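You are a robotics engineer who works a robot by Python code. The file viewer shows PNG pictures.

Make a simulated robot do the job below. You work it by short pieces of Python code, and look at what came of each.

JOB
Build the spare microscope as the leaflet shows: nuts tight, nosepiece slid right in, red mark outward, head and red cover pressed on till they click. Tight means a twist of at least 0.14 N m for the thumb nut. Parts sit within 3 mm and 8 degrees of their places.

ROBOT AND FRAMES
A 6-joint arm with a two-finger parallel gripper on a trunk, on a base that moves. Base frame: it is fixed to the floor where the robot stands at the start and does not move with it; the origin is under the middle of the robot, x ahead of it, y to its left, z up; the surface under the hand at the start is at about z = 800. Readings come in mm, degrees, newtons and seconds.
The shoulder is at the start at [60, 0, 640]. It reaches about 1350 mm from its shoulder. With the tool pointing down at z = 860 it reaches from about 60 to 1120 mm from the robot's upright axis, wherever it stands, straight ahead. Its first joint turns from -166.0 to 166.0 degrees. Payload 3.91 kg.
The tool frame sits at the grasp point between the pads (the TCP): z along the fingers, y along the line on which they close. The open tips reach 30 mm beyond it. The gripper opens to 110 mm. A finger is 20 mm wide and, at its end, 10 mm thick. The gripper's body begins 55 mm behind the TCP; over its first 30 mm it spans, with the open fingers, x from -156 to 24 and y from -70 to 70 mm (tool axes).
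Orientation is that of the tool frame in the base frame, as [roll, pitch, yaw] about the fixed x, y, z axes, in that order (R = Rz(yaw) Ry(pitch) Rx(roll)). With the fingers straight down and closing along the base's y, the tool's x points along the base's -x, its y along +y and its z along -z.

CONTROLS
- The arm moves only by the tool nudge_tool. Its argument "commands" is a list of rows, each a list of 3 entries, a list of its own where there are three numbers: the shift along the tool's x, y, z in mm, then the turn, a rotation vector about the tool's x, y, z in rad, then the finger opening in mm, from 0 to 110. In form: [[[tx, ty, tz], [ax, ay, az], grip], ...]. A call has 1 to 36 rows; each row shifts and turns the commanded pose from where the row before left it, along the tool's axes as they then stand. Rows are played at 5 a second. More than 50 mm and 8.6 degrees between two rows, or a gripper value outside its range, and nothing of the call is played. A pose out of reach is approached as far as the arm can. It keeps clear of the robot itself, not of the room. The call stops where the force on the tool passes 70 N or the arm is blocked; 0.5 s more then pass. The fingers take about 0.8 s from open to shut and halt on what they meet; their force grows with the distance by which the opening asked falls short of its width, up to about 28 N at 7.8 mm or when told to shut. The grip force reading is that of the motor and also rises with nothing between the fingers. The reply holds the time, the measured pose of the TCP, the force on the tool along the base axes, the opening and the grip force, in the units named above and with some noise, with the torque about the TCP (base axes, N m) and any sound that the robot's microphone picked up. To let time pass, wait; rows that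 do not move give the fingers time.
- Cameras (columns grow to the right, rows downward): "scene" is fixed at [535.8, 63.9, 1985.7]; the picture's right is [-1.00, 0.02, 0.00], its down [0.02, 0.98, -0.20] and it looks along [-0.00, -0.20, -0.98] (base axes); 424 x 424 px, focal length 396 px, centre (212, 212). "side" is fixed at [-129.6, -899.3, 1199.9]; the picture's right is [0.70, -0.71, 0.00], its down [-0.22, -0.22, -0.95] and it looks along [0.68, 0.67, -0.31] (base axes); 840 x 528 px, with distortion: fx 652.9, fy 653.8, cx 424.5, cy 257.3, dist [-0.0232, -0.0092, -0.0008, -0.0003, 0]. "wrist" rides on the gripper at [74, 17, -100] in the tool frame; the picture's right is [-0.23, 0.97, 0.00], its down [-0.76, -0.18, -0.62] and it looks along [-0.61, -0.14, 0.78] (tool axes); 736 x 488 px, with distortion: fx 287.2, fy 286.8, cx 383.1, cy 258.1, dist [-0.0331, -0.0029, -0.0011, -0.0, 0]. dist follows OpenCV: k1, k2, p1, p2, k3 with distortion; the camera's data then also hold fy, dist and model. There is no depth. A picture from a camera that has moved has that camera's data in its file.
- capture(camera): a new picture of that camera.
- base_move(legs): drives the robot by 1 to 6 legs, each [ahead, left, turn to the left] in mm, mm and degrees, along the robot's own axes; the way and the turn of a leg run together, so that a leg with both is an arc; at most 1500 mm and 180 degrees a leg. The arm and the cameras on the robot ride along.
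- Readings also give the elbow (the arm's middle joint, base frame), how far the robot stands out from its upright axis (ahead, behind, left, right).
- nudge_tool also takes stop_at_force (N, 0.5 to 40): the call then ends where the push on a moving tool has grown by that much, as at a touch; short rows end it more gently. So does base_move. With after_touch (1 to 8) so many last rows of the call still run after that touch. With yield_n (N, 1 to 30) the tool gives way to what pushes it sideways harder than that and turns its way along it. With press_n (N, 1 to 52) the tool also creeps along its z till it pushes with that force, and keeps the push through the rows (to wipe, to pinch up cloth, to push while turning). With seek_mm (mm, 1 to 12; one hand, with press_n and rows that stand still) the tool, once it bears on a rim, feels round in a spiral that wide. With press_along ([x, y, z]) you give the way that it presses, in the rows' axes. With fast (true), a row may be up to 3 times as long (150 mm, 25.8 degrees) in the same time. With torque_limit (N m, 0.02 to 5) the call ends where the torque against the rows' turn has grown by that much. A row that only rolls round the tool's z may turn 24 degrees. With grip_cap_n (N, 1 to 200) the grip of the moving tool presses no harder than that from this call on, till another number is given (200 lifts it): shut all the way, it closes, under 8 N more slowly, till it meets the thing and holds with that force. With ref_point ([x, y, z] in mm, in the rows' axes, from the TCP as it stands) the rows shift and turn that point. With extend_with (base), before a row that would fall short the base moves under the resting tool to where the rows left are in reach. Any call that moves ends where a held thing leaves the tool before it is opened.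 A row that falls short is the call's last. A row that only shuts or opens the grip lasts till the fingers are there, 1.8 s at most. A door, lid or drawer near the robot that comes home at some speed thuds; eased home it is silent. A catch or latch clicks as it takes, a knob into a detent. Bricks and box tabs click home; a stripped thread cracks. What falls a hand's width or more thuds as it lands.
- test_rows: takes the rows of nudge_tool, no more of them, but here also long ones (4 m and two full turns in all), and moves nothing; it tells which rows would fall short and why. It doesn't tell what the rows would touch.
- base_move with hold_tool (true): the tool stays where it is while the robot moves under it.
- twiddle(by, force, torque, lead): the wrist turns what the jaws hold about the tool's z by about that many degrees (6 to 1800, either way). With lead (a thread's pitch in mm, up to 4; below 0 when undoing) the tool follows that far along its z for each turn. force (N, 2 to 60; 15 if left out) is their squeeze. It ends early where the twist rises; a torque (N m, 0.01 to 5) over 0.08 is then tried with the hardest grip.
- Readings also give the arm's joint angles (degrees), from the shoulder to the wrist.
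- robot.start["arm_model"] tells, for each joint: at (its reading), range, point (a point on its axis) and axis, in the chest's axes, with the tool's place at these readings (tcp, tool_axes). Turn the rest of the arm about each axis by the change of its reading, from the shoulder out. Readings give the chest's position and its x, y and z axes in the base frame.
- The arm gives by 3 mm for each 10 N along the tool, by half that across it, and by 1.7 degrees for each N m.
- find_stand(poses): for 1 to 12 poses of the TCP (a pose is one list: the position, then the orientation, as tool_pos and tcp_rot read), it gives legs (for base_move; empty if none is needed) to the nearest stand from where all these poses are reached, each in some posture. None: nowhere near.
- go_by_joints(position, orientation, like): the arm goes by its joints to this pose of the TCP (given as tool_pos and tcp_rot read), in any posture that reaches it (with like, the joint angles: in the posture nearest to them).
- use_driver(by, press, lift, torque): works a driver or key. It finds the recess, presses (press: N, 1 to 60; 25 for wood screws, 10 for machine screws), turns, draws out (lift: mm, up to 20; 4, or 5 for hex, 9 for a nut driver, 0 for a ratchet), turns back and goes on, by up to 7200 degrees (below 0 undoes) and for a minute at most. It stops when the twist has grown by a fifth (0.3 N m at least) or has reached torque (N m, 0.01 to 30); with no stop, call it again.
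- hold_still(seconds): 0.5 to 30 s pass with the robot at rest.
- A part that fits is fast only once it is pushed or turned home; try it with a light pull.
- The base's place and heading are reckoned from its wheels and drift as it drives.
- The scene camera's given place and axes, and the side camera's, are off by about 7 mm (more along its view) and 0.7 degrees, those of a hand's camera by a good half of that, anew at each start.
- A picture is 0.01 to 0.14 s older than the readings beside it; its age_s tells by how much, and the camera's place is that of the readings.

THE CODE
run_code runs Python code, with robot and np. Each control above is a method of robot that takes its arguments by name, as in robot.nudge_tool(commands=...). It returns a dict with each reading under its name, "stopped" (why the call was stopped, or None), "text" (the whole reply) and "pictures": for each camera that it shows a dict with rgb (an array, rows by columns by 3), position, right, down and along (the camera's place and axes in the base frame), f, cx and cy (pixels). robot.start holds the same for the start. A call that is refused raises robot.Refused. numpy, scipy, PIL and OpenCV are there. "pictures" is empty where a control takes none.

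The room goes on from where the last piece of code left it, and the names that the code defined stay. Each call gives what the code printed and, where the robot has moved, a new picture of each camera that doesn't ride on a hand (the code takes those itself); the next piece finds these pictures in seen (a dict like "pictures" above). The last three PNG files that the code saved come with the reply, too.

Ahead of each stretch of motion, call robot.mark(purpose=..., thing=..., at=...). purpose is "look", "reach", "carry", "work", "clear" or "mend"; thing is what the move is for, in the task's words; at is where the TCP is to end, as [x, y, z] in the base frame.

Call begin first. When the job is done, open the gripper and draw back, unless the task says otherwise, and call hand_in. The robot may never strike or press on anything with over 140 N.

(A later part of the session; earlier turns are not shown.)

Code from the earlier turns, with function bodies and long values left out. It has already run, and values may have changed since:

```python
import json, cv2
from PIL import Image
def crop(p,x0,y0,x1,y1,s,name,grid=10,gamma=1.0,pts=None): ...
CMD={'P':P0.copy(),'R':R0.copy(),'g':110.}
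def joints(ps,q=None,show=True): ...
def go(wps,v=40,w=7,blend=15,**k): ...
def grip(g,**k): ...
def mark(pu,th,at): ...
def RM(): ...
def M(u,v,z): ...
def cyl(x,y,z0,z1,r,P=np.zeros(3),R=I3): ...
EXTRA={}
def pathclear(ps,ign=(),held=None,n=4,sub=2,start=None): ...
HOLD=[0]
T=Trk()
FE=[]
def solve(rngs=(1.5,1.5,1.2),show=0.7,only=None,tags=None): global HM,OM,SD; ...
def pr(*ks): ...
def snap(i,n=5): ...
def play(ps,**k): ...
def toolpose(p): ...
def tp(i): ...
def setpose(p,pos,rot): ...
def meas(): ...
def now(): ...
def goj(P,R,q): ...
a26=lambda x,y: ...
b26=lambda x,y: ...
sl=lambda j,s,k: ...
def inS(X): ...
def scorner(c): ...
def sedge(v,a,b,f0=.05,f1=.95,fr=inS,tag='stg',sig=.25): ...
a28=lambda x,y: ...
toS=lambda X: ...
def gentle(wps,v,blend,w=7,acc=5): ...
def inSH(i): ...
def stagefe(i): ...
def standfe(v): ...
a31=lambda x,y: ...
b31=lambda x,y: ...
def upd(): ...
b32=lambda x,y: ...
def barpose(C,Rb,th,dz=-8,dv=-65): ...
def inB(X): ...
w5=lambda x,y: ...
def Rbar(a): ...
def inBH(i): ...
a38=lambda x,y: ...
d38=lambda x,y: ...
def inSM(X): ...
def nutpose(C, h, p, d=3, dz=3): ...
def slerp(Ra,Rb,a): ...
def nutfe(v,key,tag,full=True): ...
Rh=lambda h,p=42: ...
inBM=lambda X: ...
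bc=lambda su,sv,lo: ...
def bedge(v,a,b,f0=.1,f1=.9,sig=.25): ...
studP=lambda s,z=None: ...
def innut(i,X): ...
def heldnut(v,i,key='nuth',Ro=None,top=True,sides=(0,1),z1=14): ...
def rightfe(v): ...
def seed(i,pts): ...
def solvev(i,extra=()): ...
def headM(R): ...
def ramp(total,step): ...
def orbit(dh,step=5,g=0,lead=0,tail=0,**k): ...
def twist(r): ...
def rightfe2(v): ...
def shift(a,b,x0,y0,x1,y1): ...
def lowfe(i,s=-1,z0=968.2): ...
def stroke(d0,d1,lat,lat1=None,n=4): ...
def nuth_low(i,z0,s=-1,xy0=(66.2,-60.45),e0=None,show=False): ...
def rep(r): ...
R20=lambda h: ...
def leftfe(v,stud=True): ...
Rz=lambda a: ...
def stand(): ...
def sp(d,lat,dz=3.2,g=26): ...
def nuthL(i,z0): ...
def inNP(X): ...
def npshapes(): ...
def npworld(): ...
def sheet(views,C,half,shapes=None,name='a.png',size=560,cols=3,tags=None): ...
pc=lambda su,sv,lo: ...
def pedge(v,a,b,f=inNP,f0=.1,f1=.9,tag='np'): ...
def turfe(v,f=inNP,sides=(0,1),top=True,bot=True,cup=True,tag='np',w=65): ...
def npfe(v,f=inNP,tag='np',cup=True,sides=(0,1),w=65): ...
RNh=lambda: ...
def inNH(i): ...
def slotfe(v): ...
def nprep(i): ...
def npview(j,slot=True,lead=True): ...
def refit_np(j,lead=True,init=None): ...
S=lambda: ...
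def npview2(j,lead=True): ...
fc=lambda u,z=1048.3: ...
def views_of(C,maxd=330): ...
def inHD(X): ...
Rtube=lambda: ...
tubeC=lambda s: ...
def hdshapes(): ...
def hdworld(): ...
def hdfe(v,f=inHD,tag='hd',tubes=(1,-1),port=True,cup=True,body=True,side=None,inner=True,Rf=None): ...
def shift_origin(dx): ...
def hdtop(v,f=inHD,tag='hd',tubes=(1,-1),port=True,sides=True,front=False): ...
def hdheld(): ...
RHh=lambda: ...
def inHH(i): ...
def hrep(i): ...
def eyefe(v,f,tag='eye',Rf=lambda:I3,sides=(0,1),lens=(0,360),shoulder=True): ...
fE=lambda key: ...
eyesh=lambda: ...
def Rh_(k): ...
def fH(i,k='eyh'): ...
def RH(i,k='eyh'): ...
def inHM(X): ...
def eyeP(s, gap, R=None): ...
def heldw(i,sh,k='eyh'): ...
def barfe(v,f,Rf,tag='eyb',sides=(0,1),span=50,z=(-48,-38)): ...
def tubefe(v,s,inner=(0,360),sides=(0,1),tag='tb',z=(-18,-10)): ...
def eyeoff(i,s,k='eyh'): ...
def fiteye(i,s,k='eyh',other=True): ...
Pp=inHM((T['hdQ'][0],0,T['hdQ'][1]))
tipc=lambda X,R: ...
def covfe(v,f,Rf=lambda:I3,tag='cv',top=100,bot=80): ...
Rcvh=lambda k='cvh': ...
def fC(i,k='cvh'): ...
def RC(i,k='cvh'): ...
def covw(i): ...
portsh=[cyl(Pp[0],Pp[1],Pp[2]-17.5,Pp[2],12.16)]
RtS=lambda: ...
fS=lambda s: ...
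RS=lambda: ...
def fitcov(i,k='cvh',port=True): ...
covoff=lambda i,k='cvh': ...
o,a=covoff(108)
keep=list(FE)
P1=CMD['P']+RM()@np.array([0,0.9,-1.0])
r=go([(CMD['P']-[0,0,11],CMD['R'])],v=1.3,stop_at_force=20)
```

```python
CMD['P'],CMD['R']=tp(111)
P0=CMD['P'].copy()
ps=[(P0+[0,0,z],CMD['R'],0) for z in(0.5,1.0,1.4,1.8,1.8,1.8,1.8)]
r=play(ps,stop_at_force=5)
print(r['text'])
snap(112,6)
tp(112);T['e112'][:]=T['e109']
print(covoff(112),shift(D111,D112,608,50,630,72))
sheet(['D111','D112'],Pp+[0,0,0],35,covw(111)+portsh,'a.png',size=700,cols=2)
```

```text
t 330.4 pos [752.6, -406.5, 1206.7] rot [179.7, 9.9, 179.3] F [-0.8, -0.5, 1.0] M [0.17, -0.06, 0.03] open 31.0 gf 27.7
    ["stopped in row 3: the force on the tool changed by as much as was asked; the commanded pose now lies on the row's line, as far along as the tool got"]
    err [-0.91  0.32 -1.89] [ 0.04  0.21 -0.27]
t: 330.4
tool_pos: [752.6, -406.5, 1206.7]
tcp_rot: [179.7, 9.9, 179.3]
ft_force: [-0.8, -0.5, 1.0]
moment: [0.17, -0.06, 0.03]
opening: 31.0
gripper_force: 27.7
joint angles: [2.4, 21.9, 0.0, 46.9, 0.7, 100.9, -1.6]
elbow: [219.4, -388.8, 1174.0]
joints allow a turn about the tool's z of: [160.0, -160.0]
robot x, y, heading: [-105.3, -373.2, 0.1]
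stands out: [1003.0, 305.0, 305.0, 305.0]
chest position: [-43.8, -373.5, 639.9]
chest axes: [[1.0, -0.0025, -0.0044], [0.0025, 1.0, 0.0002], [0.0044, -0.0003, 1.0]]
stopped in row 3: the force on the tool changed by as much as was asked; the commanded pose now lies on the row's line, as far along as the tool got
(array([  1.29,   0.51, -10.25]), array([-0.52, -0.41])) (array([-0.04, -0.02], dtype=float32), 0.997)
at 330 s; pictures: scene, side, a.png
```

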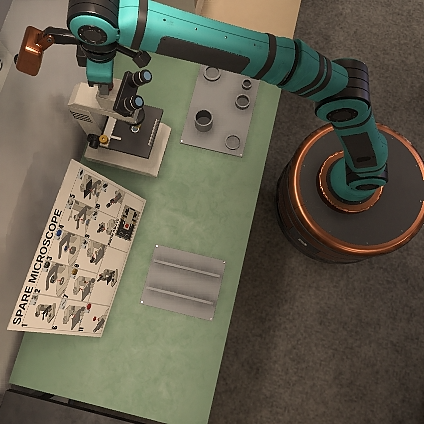

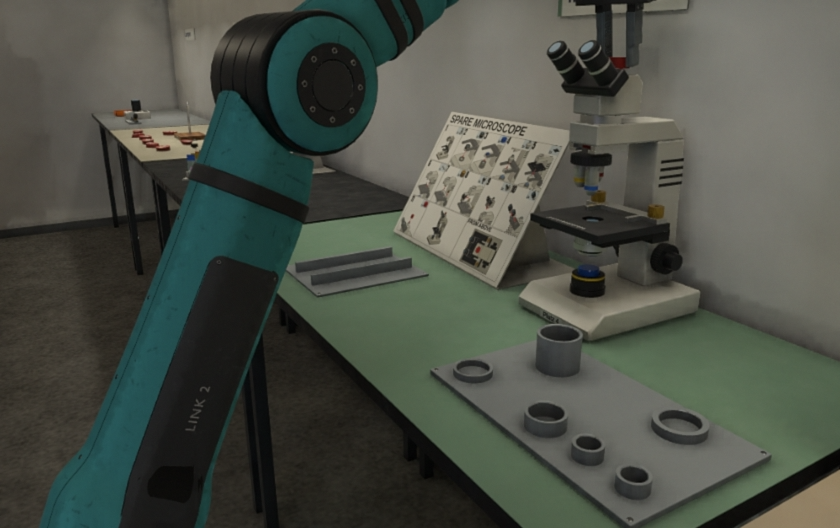

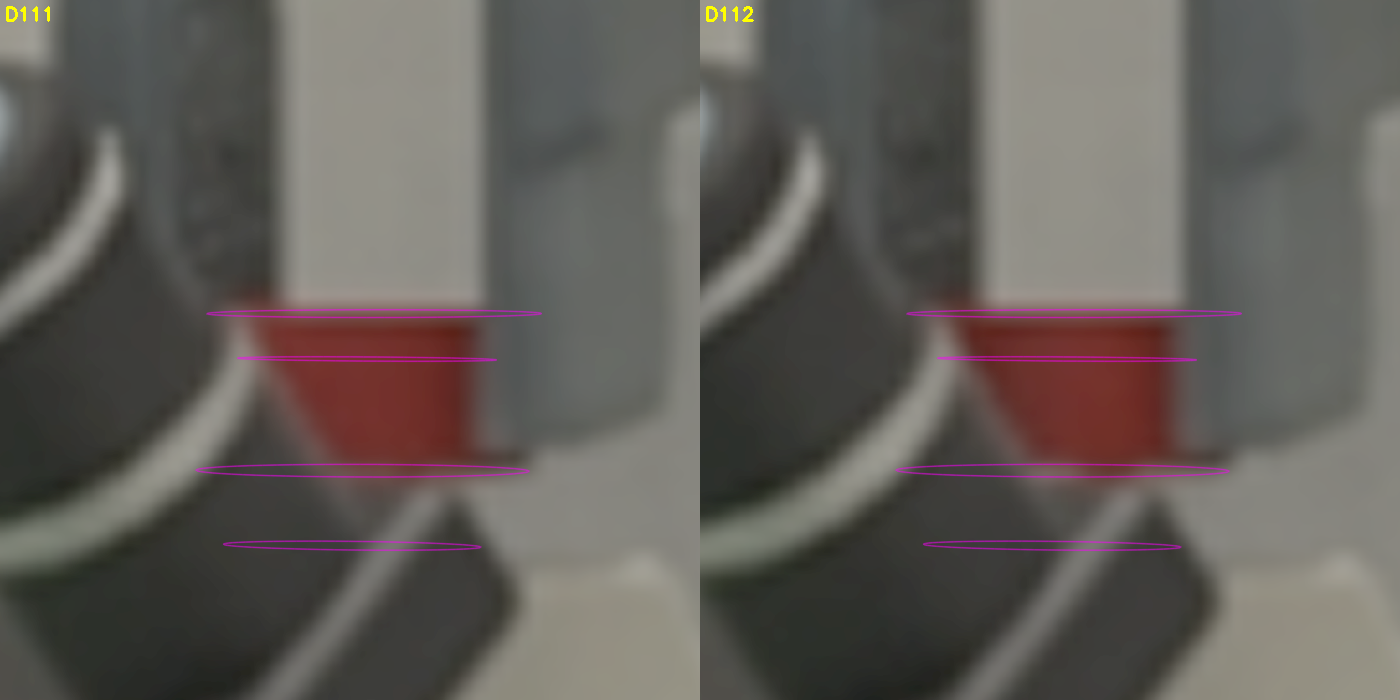

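```python
CMD['P'],CMD['R']=tp(112)
EXTRA['covM']=cyl(Pp[0]+0.8,Pp[1],Pp[2]-10.4,Pp[2]+4.3,15.7)
P0=CMD['P'].copy();Pend=M(-190,0,1275);Rend=Rh(10,70)
g0=CMD['g'];CMD['g']=46;HOLD[0]=0
ps=gentle([(P0+[-3,0,35],CMD['R'],46),(P0+RM()@[-25,0,72],slerp(CMD['R'],Rend,0.4),46),(Pend,Rend,70)],34,20)
q=joints(ps);cl=pathclear(ps,n=12);print(cl)
CMD['g']=g0
assert cl[0][0]>4 and q[:,4].max()<114
mark('clear','red cover',Pend)
grip(46)
r=play(ps)
snap(113,8)
Image.fromarray(cv2.resize(W113['rgb'][::-1,::-1],None,fx=2,fy=2,interpolation=cv2.INTER_CUBIC)).save('a.png')
crop(D113,500,20,720,350,4,'b.png',0,0.7)
print(shift(D42,D113,640,120,690,180))
```

```text
n 12 end [-4. -2. 72. -3. 91.  9.] min [-4. -2. 39. -3. 91. -2.] max [  3.  24.  72.   1. 106.   9.] step [1. 5. 7. 1. 4. 1.]
[(7.3, 'tip+', 'covM', 0), (7.3, 'tip-', 'covM', 0), (10.7, 'tip+', 'Hh_port', 0), (10.9, 'tip-', 'Hh_port', 0), (12.9, 'tip-', 'Hh_body', 0), (13.4, 'tip+', 'Hh_body', 0)]
t 331.0 pos [753.7, -406.7, 1206.5] rot [179.7, 9.8, 179.3] F [-0.6, 0.7, -0.5] M [-0.03, -0.02, 0.02] open 45.7 gf 0.0
    ['mean force: [-1.09, -0.18, 0.28]']
    err [ 0.34  0.56 -0.53] [-0.21  0.17 -0.13]
t 334.0 pos [548.3, -345.2, 1275.7] rot [-179.7, 19.8, 174.3] F [-0.4, 0.0, 0.0] M [0.01, 0.0, -0.02] open 69.6 gf 0.1
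    err [0.54 2.87 1.1 ] [-0.26  0.23  0.01]
(array([0.15, 0.05], dtype=float32), 0.994)
at 334 s; pictures: scene, side, a.png, b.png
```

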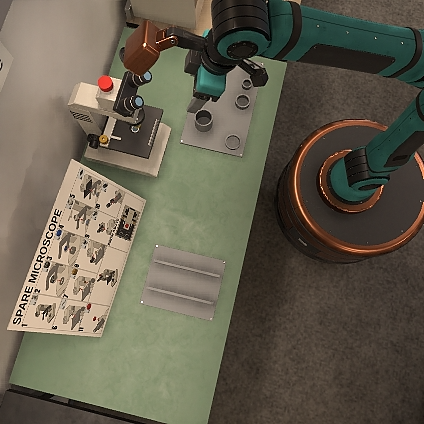

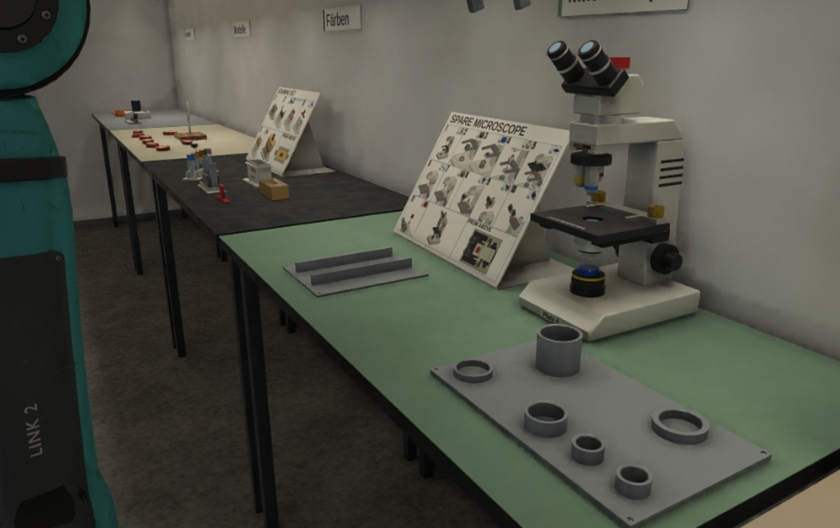

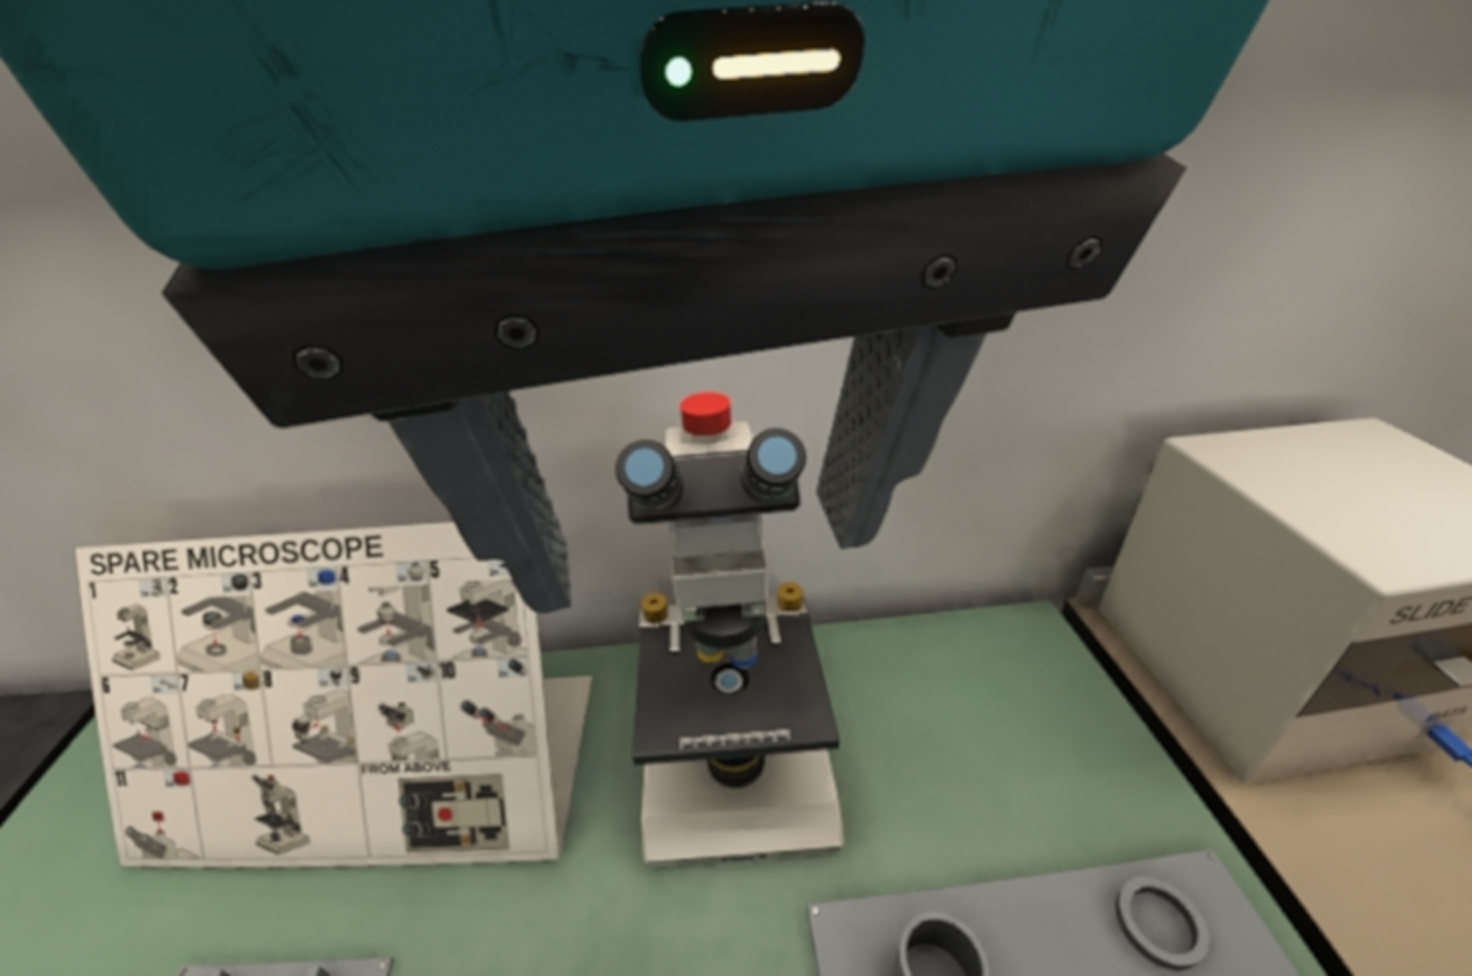

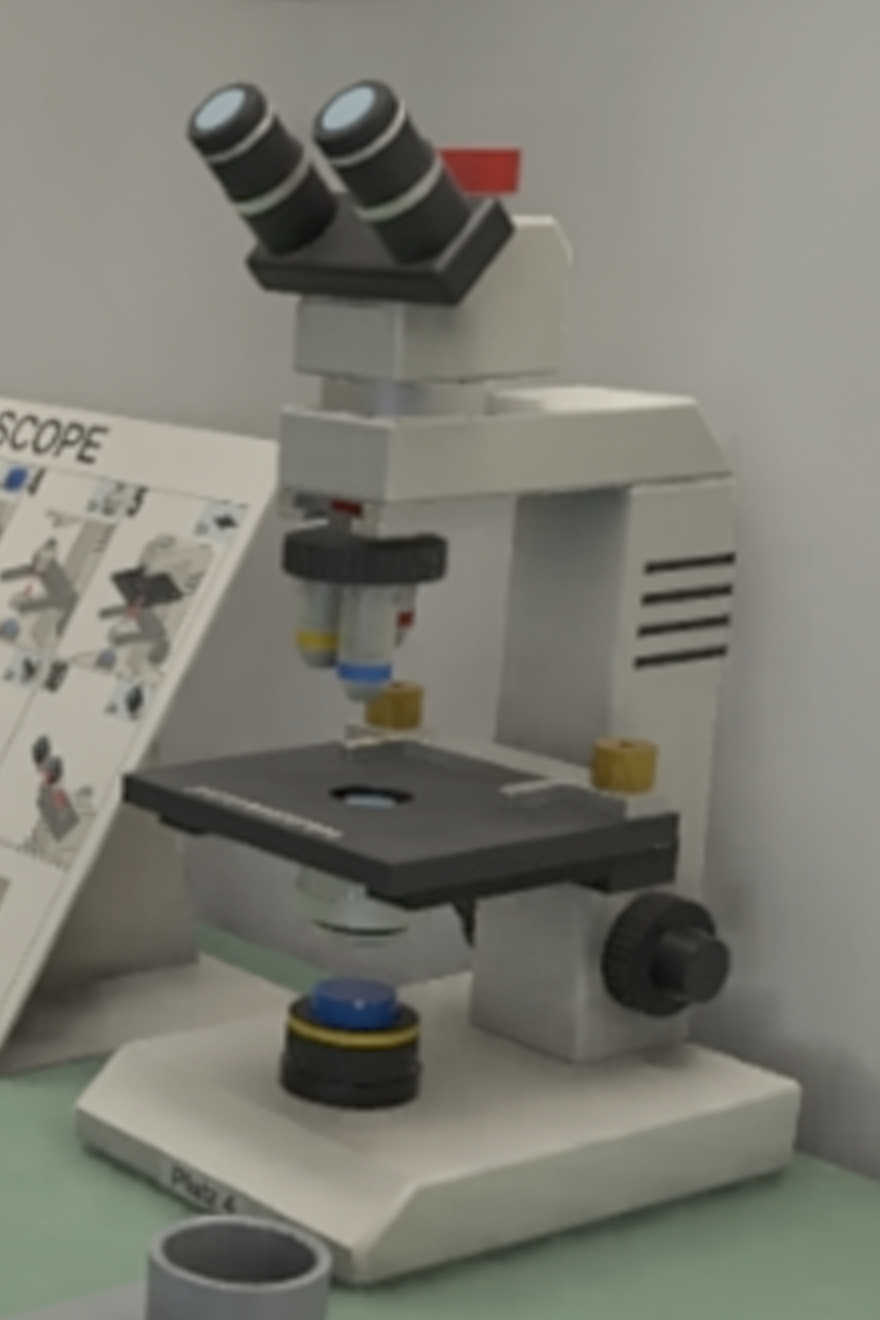

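```python
for i in (84,85,86,93,94,96):
    if f'D{i}' in globals():
        A=globals()[f'D{i}']
        try: print(i,'nose',shift(A,D113,570,150,614,198),'nutR',shift(A,D113,644,200,668,222),'filter',shift(A,D113,568,260,608,298),'stage',shift(A,D113,530,208,640,250))
        except Exception as e: print(i,'occluded')
print('head',shift(D96,D113,572,92,645,118),'eyepieces',shift(D105,D113,544,36,606,80))
sheet(['D113','S113','W113'],Pp,30,[EXTRA['covM']],'a.png')
```

```text
84 nose (array([12.44, -1.18], dtype=float32), 0.738) nutR (array([-0.03, -0.03], dtype=float32), 1.0) filter (array([0.05, 0.01], dtype=float32), 0.997) stage (array([0.01, 0.03], dtype=float32), 0.982)
85 nose (array([12.06, -1.07], dtype=float32), 0.86) nutR (array([-0.04, -0.  ], dtype=float32), 0.998) filter (array([0.03, 0.01], dtype=float32), 0.999) stage (array([0.06, 0.02], dtype=float32), 0.995)
86 nose (array([-0.07,  0.03], dtype=float32), 0.913) nutR (array([-0.03, -0.01], dtype=float32), 1.0) filter (array([0.05, 0.  ], dtype=float32), 0.997) stage (array([0.04, 0.03], dtype=float32), 0.992)
93 occluded
94 occluded
96 nose (array([0.01, 0.01], dtype=float32), 1.0) nutR (array([-0.02, -0.  ], dtype=float32), 1.0) filter (array([0.02, 0.  ], dtype=float32), 1.0) stage (array([0.05, 0.03], dtype=float32), 1.0)
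head (array([0.02, 0.09], dtype=float32), 0.997) eyepieces (array([ 0.  , -0.01], dtype=float32), 0.999)
at 334 s; pictures: a.png
```

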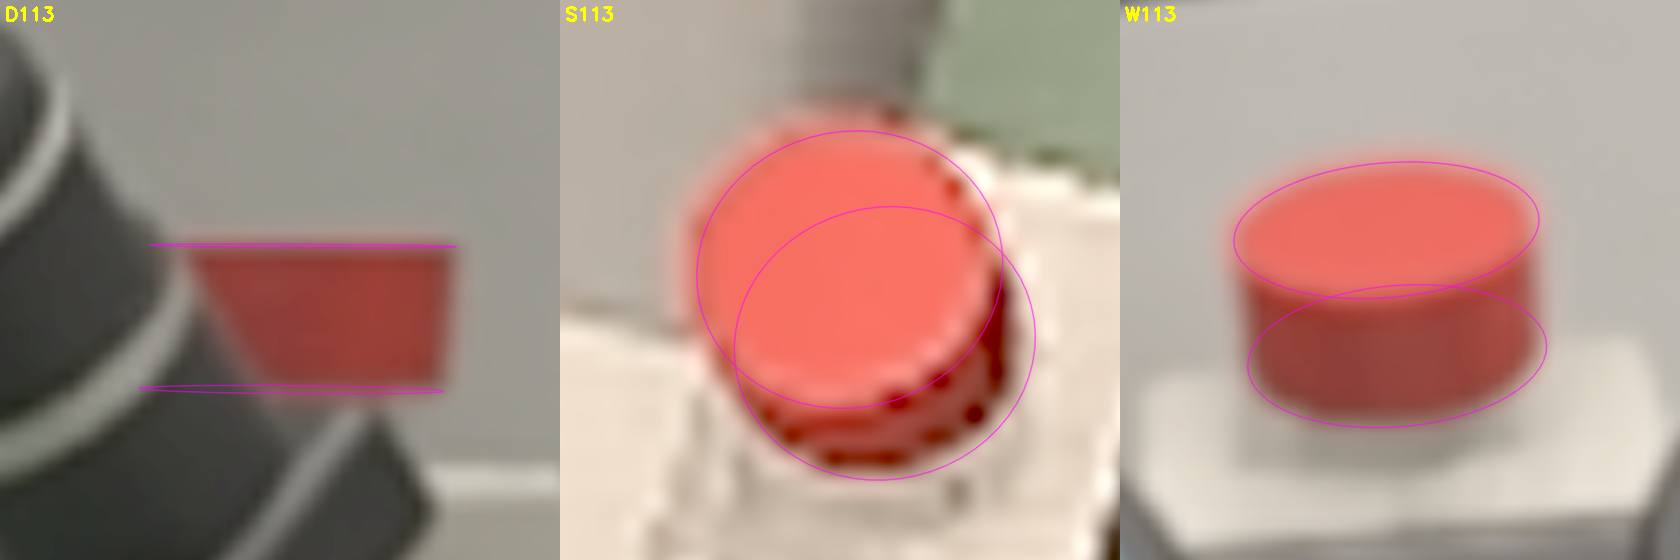

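Request:
hand_in()

```text
Handed in.
```

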